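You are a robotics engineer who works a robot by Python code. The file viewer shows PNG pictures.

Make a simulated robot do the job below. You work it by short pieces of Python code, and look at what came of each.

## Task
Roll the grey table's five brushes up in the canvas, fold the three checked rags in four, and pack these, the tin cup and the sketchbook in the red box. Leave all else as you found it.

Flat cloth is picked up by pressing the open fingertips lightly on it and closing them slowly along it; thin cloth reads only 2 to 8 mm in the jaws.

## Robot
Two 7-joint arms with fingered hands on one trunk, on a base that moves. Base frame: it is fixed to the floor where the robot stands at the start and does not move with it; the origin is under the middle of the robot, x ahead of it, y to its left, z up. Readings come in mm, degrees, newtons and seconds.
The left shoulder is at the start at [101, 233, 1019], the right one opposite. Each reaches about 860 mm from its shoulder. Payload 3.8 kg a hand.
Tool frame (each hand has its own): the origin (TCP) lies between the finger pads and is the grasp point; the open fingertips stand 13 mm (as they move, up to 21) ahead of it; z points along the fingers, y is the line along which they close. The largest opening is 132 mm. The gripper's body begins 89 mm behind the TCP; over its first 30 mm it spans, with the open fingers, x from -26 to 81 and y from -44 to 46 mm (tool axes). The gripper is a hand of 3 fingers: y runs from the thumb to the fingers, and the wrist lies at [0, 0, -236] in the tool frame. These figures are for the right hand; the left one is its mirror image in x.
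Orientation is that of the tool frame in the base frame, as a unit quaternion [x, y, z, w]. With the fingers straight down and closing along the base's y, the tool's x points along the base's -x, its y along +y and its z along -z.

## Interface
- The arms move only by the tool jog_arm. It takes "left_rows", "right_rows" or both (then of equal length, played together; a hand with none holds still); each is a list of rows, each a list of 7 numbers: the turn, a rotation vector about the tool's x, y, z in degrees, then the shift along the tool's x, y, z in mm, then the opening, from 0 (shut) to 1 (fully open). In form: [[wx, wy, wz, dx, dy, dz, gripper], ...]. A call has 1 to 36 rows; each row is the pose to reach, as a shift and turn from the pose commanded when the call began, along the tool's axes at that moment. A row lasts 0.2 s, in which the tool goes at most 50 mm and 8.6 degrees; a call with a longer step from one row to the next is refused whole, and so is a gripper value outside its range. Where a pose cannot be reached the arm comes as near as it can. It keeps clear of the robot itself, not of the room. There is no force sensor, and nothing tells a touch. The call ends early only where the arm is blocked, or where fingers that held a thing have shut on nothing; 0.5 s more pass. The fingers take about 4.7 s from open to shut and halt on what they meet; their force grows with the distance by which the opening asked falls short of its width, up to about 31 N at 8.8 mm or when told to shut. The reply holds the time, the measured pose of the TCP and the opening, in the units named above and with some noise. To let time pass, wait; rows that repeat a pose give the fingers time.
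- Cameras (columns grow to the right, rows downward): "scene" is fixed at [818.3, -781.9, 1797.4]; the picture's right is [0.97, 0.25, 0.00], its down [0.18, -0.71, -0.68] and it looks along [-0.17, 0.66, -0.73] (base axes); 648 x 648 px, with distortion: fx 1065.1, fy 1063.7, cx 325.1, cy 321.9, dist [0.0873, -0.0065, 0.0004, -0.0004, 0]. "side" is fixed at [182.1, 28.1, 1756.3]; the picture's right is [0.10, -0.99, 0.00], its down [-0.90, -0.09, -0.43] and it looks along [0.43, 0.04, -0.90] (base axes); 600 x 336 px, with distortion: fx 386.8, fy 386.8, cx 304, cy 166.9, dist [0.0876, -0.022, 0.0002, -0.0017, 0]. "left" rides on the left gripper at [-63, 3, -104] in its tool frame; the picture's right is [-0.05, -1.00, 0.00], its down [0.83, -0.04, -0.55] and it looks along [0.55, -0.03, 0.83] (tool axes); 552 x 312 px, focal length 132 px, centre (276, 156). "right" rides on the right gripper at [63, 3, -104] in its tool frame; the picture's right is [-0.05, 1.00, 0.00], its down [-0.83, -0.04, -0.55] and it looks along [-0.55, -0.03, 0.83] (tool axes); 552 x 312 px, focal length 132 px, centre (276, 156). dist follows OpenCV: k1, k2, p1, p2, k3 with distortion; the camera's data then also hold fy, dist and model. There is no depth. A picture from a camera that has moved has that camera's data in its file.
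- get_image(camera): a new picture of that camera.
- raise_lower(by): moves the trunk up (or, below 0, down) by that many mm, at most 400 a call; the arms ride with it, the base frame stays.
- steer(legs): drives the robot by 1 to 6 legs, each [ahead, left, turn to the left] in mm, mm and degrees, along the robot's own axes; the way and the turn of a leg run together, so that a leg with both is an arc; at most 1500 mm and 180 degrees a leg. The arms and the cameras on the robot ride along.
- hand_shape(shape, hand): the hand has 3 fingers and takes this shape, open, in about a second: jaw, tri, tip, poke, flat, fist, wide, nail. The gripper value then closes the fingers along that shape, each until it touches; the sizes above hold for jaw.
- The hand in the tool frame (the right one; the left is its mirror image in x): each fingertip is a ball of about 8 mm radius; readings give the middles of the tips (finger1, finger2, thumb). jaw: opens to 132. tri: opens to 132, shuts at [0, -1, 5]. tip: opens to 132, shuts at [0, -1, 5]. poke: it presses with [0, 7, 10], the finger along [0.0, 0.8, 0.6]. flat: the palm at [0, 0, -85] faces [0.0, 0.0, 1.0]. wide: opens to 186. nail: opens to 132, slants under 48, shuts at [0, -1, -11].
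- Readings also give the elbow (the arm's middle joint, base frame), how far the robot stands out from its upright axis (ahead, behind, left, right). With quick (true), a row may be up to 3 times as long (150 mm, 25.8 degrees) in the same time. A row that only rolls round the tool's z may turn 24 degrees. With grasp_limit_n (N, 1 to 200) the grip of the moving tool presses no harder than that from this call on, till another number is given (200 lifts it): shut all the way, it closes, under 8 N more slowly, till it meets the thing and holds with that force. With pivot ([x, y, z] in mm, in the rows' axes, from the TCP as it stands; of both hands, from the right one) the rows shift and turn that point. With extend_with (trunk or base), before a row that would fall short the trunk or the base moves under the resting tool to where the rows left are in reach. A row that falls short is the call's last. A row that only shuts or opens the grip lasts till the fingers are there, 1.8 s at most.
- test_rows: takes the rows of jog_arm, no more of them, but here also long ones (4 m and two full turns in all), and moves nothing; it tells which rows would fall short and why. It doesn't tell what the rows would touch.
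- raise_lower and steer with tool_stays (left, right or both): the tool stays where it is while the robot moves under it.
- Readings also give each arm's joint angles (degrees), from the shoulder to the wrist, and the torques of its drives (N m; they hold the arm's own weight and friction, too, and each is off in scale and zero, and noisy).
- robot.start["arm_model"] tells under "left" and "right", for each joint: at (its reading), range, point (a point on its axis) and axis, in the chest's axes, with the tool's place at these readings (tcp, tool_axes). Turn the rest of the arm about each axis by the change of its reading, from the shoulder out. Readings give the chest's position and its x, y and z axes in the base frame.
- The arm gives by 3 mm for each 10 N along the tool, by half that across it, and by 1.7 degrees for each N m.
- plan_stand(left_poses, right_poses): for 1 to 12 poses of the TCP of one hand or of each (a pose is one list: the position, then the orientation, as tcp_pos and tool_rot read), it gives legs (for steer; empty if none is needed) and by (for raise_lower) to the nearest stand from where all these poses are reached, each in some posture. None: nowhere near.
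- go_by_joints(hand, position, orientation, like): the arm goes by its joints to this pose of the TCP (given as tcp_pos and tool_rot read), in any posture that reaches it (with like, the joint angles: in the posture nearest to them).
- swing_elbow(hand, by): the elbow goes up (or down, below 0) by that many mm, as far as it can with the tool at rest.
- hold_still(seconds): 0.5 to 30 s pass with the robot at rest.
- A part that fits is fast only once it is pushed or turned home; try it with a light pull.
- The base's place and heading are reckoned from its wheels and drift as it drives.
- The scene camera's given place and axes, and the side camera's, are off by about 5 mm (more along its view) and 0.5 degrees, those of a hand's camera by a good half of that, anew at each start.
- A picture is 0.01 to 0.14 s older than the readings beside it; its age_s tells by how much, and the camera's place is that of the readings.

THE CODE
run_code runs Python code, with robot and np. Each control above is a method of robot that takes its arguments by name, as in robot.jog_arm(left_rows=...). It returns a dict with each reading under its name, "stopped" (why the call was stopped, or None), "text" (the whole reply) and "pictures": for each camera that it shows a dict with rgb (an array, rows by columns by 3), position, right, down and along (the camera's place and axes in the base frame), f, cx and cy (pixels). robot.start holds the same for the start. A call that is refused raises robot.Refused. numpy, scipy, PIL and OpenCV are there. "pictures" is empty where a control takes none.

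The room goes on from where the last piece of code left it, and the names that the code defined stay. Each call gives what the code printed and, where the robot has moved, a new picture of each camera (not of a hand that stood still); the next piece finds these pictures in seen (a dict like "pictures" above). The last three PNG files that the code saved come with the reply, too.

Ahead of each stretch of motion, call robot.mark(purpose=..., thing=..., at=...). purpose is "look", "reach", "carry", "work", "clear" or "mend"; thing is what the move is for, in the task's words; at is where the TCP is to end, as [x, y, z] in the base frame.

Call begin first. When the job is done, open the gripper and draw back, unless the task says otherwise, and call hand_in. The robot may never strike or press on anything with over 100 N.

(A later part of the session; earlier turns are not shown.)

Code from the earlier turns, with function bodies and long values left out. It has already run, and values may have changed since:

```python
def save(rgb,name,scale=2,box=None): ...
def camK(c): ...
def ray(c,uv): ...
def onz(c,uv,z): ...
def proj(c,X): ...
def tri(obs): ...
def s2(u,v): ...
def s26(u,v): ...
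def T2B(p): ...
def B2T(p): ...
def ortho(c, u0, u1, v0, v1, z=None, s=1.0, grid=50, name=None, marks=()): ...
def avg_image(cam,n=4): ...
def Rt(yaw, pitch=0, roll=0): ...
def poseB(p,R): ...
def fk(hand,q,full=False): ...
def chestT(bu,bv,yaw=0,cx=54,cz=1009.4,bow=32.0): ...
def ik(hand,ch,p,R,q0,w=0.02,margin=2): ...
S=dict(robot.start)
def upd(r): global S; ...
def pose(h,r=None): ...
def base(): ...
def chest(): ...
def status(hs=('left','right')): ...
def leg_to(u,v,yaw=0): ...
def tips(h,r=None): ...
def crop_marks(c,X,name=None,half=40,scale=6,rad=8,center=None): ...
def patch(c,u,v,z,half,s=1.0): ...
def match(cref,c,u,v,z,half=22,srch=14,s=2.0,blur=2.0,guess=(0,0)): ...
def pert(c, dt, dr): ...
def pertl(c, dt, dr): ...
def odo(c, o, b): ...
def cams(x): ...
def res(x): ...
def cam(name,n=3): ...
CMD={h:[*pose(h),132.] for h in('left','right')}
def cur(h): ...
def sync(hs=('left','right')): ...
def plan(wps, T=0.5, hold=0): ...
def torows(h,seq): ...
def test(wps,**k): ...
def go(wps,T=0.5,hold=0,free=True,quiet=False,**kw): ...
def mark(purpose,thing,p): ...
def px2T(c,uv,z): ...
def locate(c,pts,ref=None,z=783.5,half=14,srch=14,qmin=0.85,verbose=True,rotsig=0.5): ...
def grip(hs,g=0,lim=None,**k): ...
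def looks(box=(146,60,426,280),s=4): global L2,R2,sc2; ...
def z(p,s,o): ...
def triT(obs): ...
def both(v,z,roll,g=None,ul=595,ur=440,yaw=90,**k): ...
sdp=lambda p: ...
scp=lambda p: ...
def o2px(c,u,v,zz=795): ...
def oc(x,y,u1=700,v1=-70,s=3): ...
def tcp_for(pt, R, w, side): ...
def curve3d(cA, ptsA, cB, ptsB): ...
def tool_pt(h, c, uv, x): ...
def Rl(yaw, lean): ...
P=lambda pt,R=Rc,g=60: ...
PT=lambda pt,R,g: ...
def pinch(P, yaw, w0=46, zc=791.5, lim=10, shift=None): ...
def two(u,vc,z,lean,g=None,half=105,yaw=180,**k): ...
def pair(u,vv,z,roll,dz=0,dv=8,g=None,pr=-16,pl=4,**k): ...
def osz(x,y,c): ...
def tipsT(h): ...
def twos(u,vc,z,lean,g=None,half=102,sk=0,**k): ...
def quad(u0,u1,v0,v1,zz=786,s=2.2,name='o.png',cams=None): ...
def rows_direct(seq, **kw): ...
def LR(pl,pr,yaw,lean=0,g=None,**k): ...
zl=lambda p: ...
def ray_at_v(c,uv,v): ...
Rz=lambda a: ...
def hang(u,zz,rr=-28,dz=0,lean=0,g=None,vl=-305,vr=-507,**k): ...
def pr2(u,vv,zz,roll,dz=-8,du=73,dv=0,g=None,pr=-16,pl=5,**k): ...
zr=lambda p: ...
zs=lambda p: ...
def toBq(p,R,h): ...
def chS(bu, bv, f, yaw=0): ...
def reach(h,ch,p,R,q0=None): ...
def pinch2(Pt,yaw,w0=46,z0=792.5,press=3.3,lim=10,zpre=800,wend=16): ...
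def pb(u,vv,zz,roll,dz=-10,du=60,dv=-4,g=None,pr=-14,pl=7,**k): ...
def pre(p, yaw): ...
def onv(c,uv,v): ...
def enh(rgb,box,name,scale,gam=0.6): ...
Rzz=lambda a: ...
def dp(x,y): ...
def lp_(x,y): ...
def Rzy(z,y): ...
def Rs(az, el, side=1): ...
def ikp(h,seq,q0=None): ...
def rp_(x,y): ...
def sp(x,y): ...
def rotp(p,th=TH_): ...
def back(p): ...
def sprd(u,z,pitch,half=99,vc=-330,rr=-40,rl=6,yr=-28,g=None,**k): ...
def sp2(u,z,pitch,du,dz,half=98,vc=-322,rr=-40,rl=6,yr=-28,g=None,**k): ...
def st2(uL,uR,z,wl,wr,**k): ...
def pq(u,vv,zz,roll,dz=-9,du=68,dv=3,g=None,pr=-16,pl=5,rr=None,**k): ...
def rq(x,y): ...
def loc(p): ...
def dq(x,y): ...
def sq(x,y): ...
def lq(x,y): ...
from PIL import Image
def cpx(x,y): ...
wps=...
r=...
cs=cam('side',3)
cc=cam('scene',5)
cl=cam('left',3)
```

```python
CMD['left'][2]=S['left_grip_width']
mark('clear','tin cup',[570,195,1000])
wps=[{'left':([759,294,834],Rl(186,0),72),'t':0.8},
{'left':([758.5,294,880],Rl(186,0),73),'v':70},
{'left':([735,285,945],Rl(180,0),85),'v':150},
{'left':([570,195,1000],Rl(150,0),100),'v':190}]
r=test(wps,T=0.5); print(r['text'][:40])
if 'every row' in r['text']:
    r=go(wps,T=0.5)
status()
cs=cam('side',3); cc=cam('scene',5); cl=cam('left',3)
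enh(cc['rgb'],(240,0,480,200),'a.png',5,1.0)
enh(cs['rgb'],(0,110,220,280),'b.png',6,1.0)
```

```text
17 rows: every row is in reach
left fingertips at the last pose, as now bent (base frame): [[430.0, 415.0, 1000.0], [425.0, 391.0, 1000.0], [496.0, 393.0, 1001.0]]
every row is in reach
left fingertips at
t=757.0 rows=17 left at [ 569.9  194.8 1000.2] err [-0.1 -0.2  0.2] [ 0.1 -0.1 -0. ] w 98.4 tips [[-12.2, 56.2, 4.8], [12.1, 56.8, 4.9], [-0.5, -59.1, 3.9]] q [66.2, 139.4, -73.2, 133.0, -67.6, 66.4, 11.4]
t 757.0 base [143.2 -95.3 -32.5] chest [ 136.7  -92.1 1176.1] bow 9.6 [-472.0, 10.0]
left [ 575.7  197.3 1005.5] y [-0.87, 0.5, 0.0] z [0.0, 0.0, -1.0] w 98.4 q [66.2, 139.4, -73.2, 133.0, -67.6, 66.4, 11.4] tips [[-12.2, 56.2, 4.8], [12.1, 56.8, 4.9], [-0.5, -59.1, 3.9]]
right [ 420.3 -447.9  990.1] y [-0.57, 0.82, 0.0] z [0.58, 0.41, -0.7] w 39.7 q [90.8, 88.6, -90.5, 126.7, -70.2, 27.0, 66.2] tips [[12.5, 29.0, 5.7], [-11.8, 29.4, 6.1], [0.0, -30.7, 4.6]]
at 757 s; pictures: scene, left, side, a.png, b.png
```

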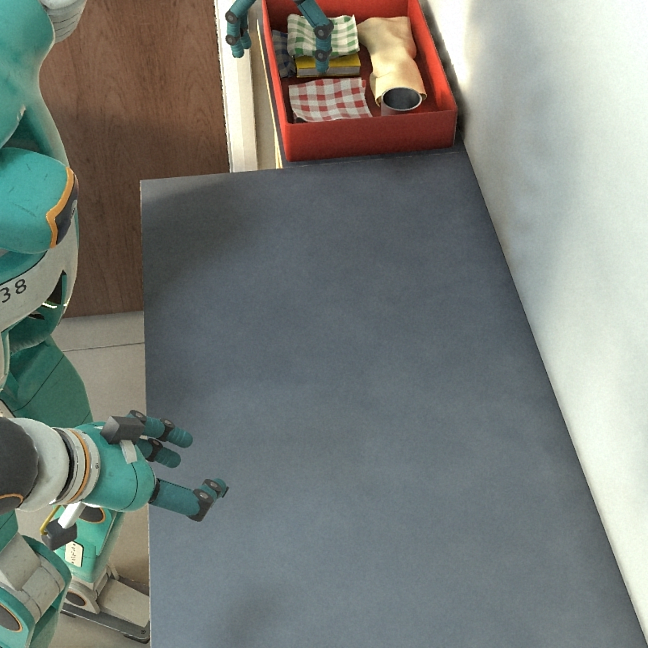

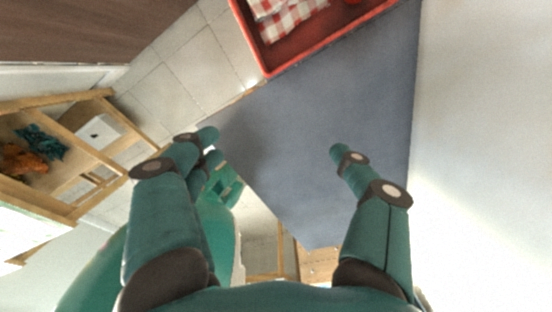

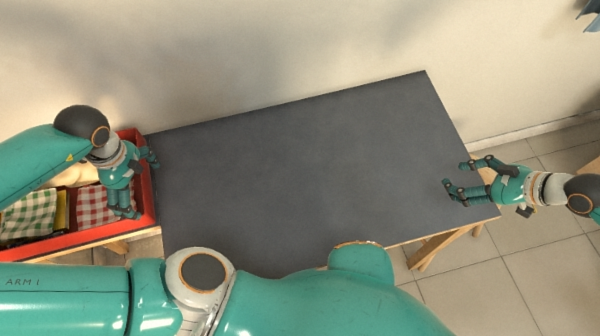

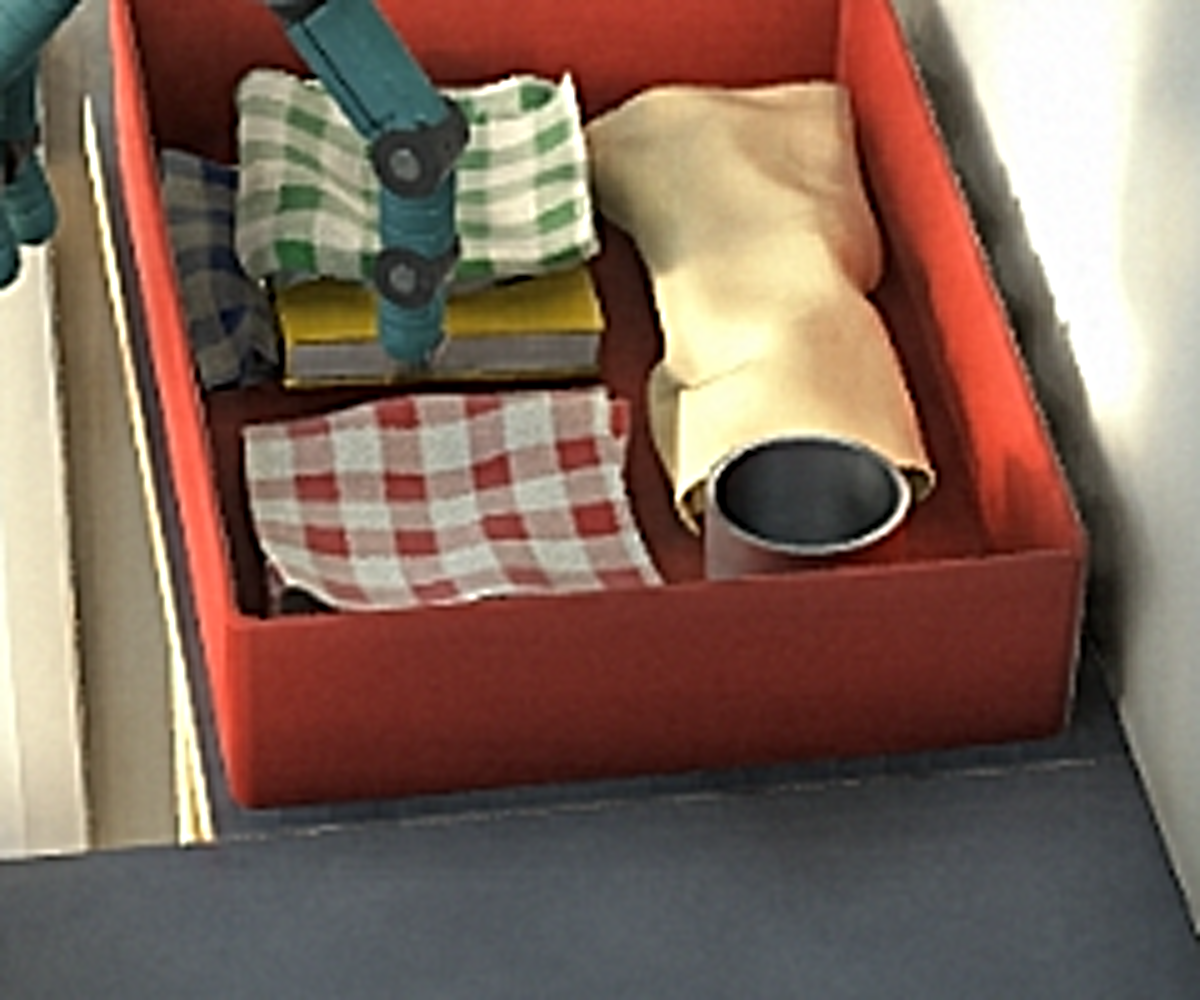

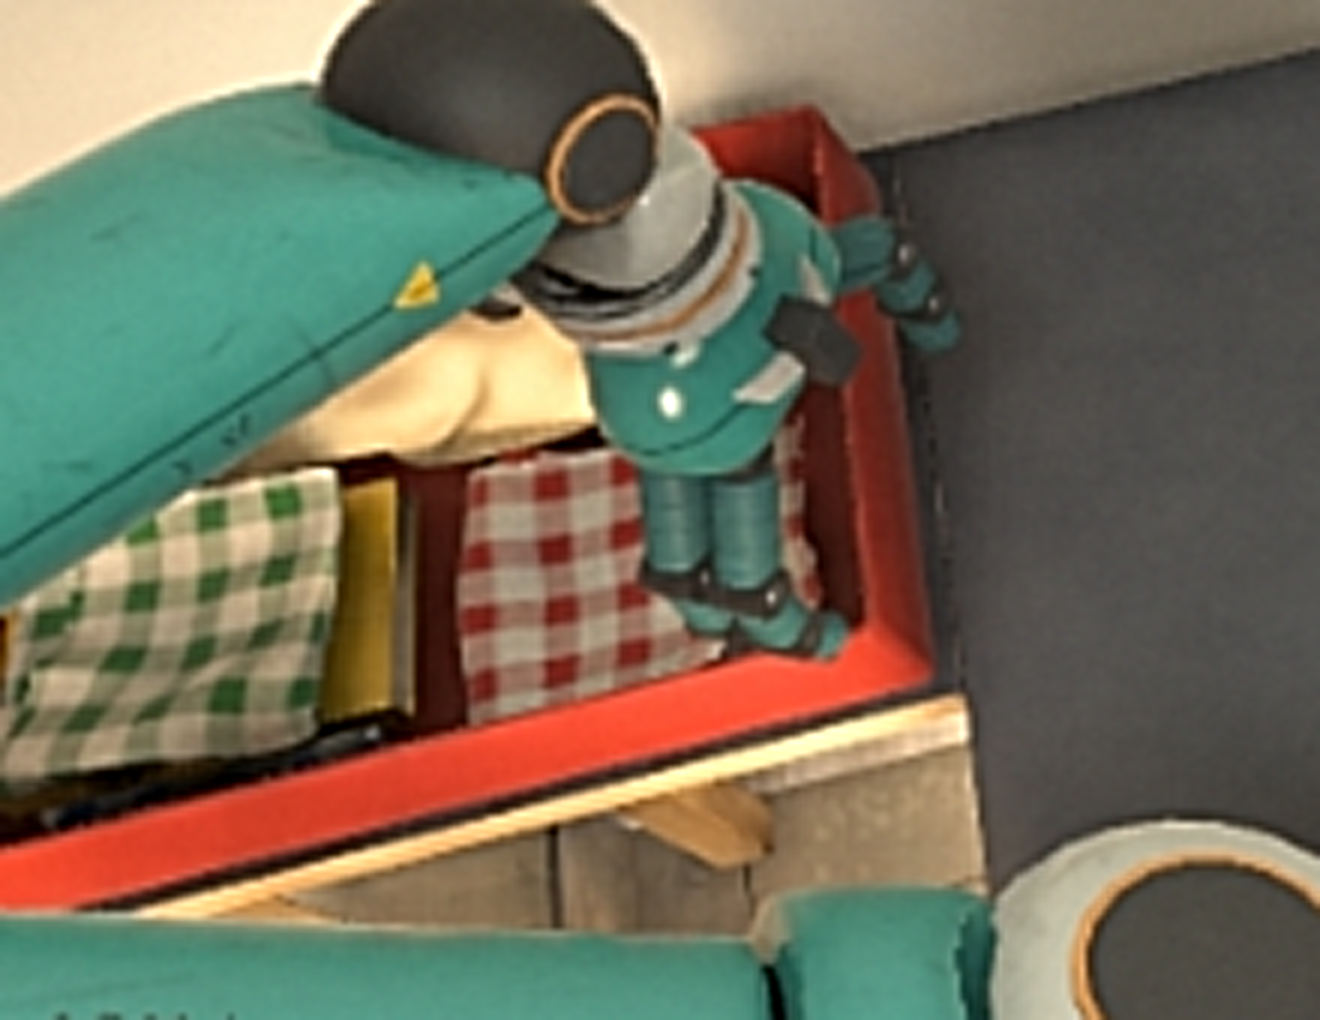

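```python
p0=robot.start['pictures']
Image.fromarray(np.hstack([p0['scene']['rgb'],cc['rgb']]).astype('uint8')).resize((1944,972),Image.LANCZOS).save('a.png')
Image.fromarray(np.vstack([p0['side']['rgb'],cs['rgb']]).astype('uint8')).resize((1200,1344),Image.LANCZOS).save('b.png')
```

```text
at 757 s; pictures: a.png, b.png
```

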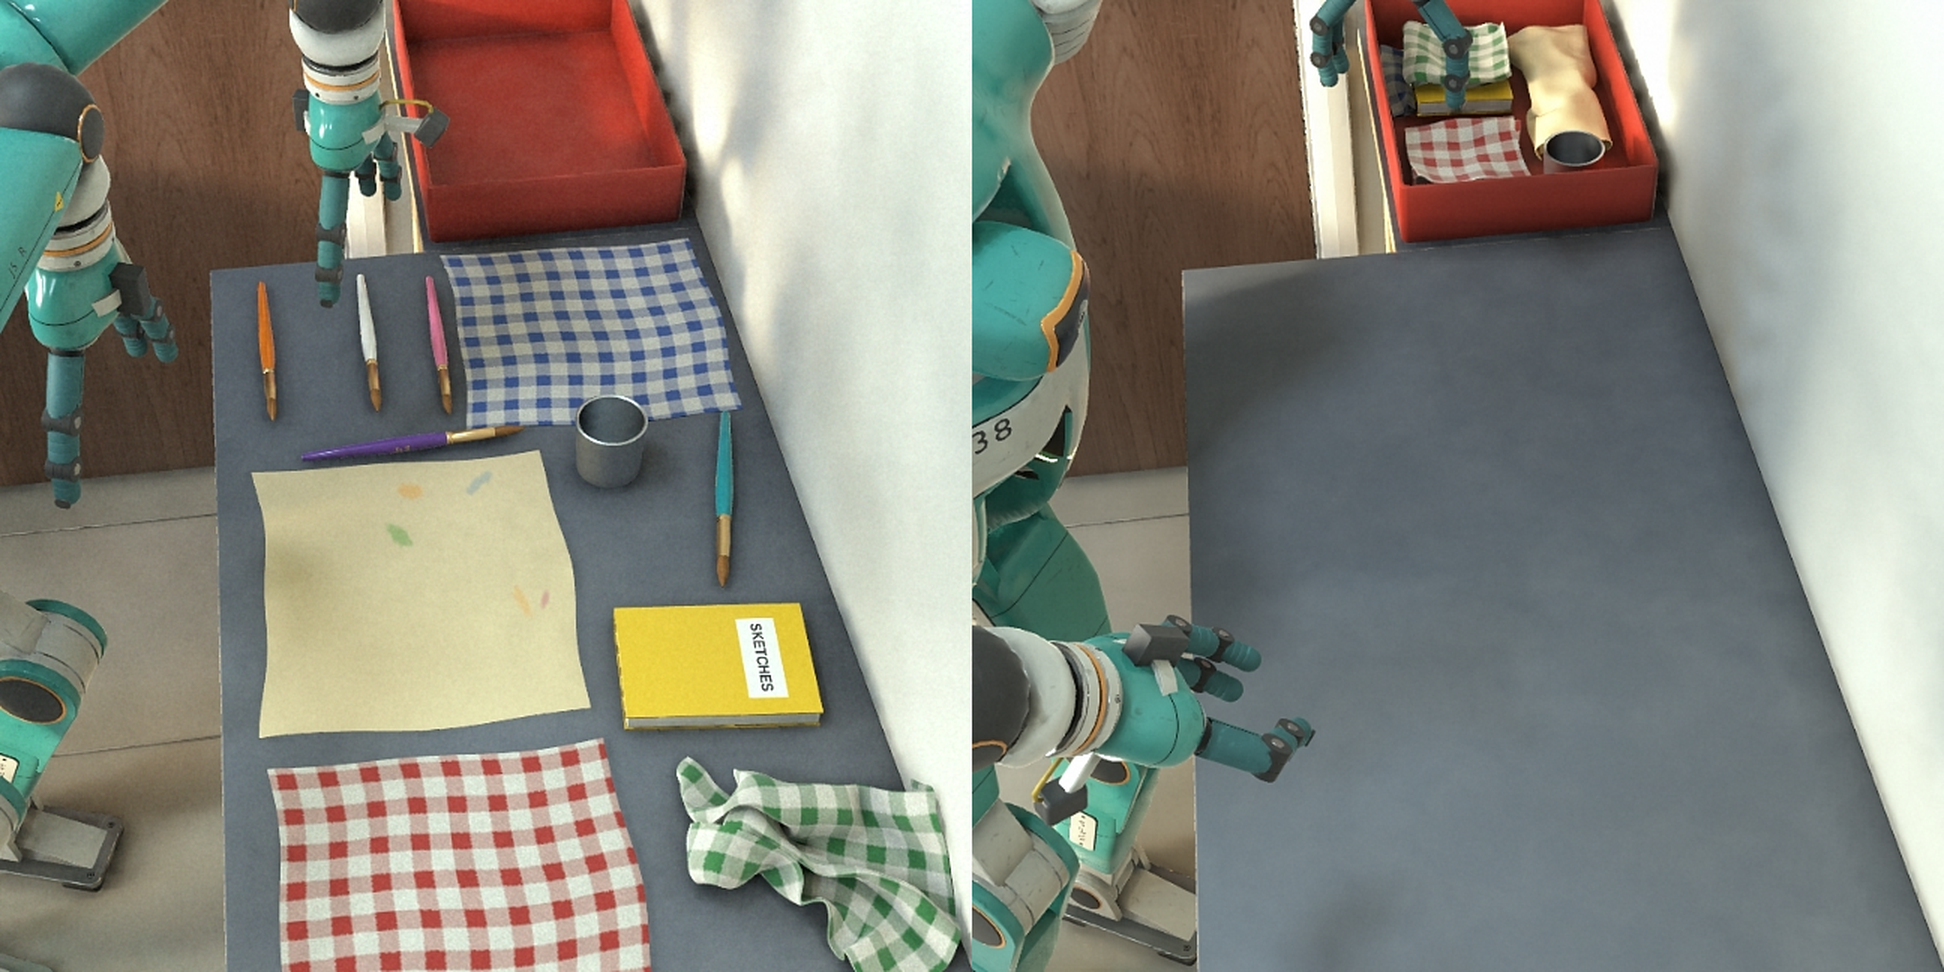

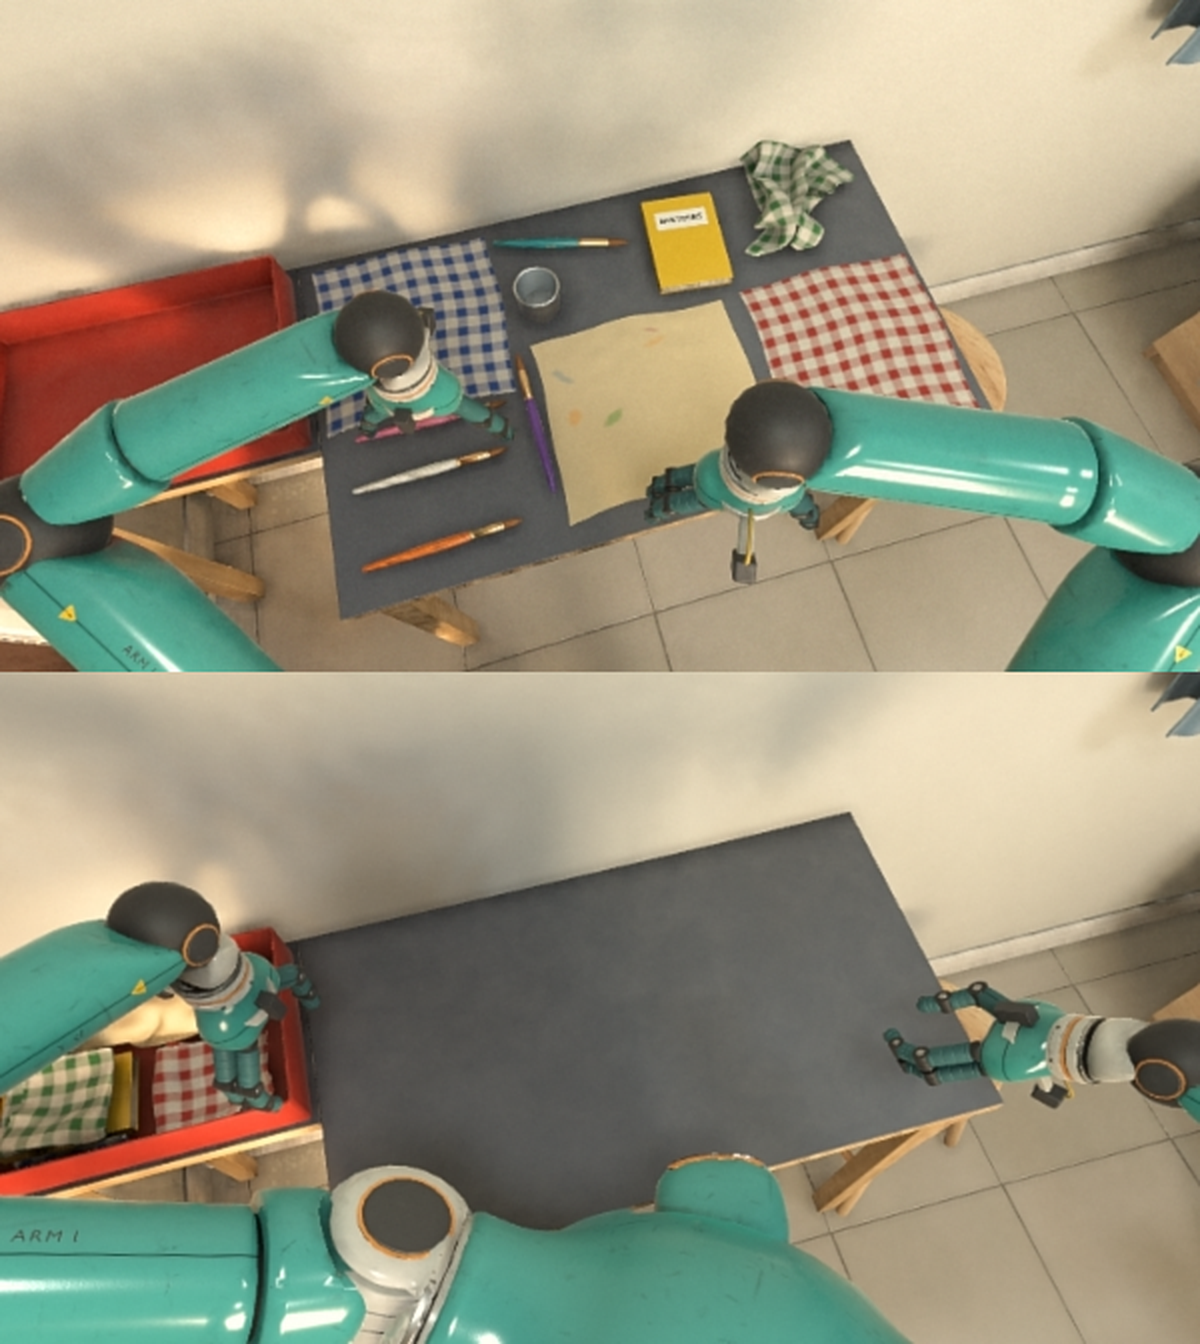

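Request:
hand_in()

```text
Handed in.
```

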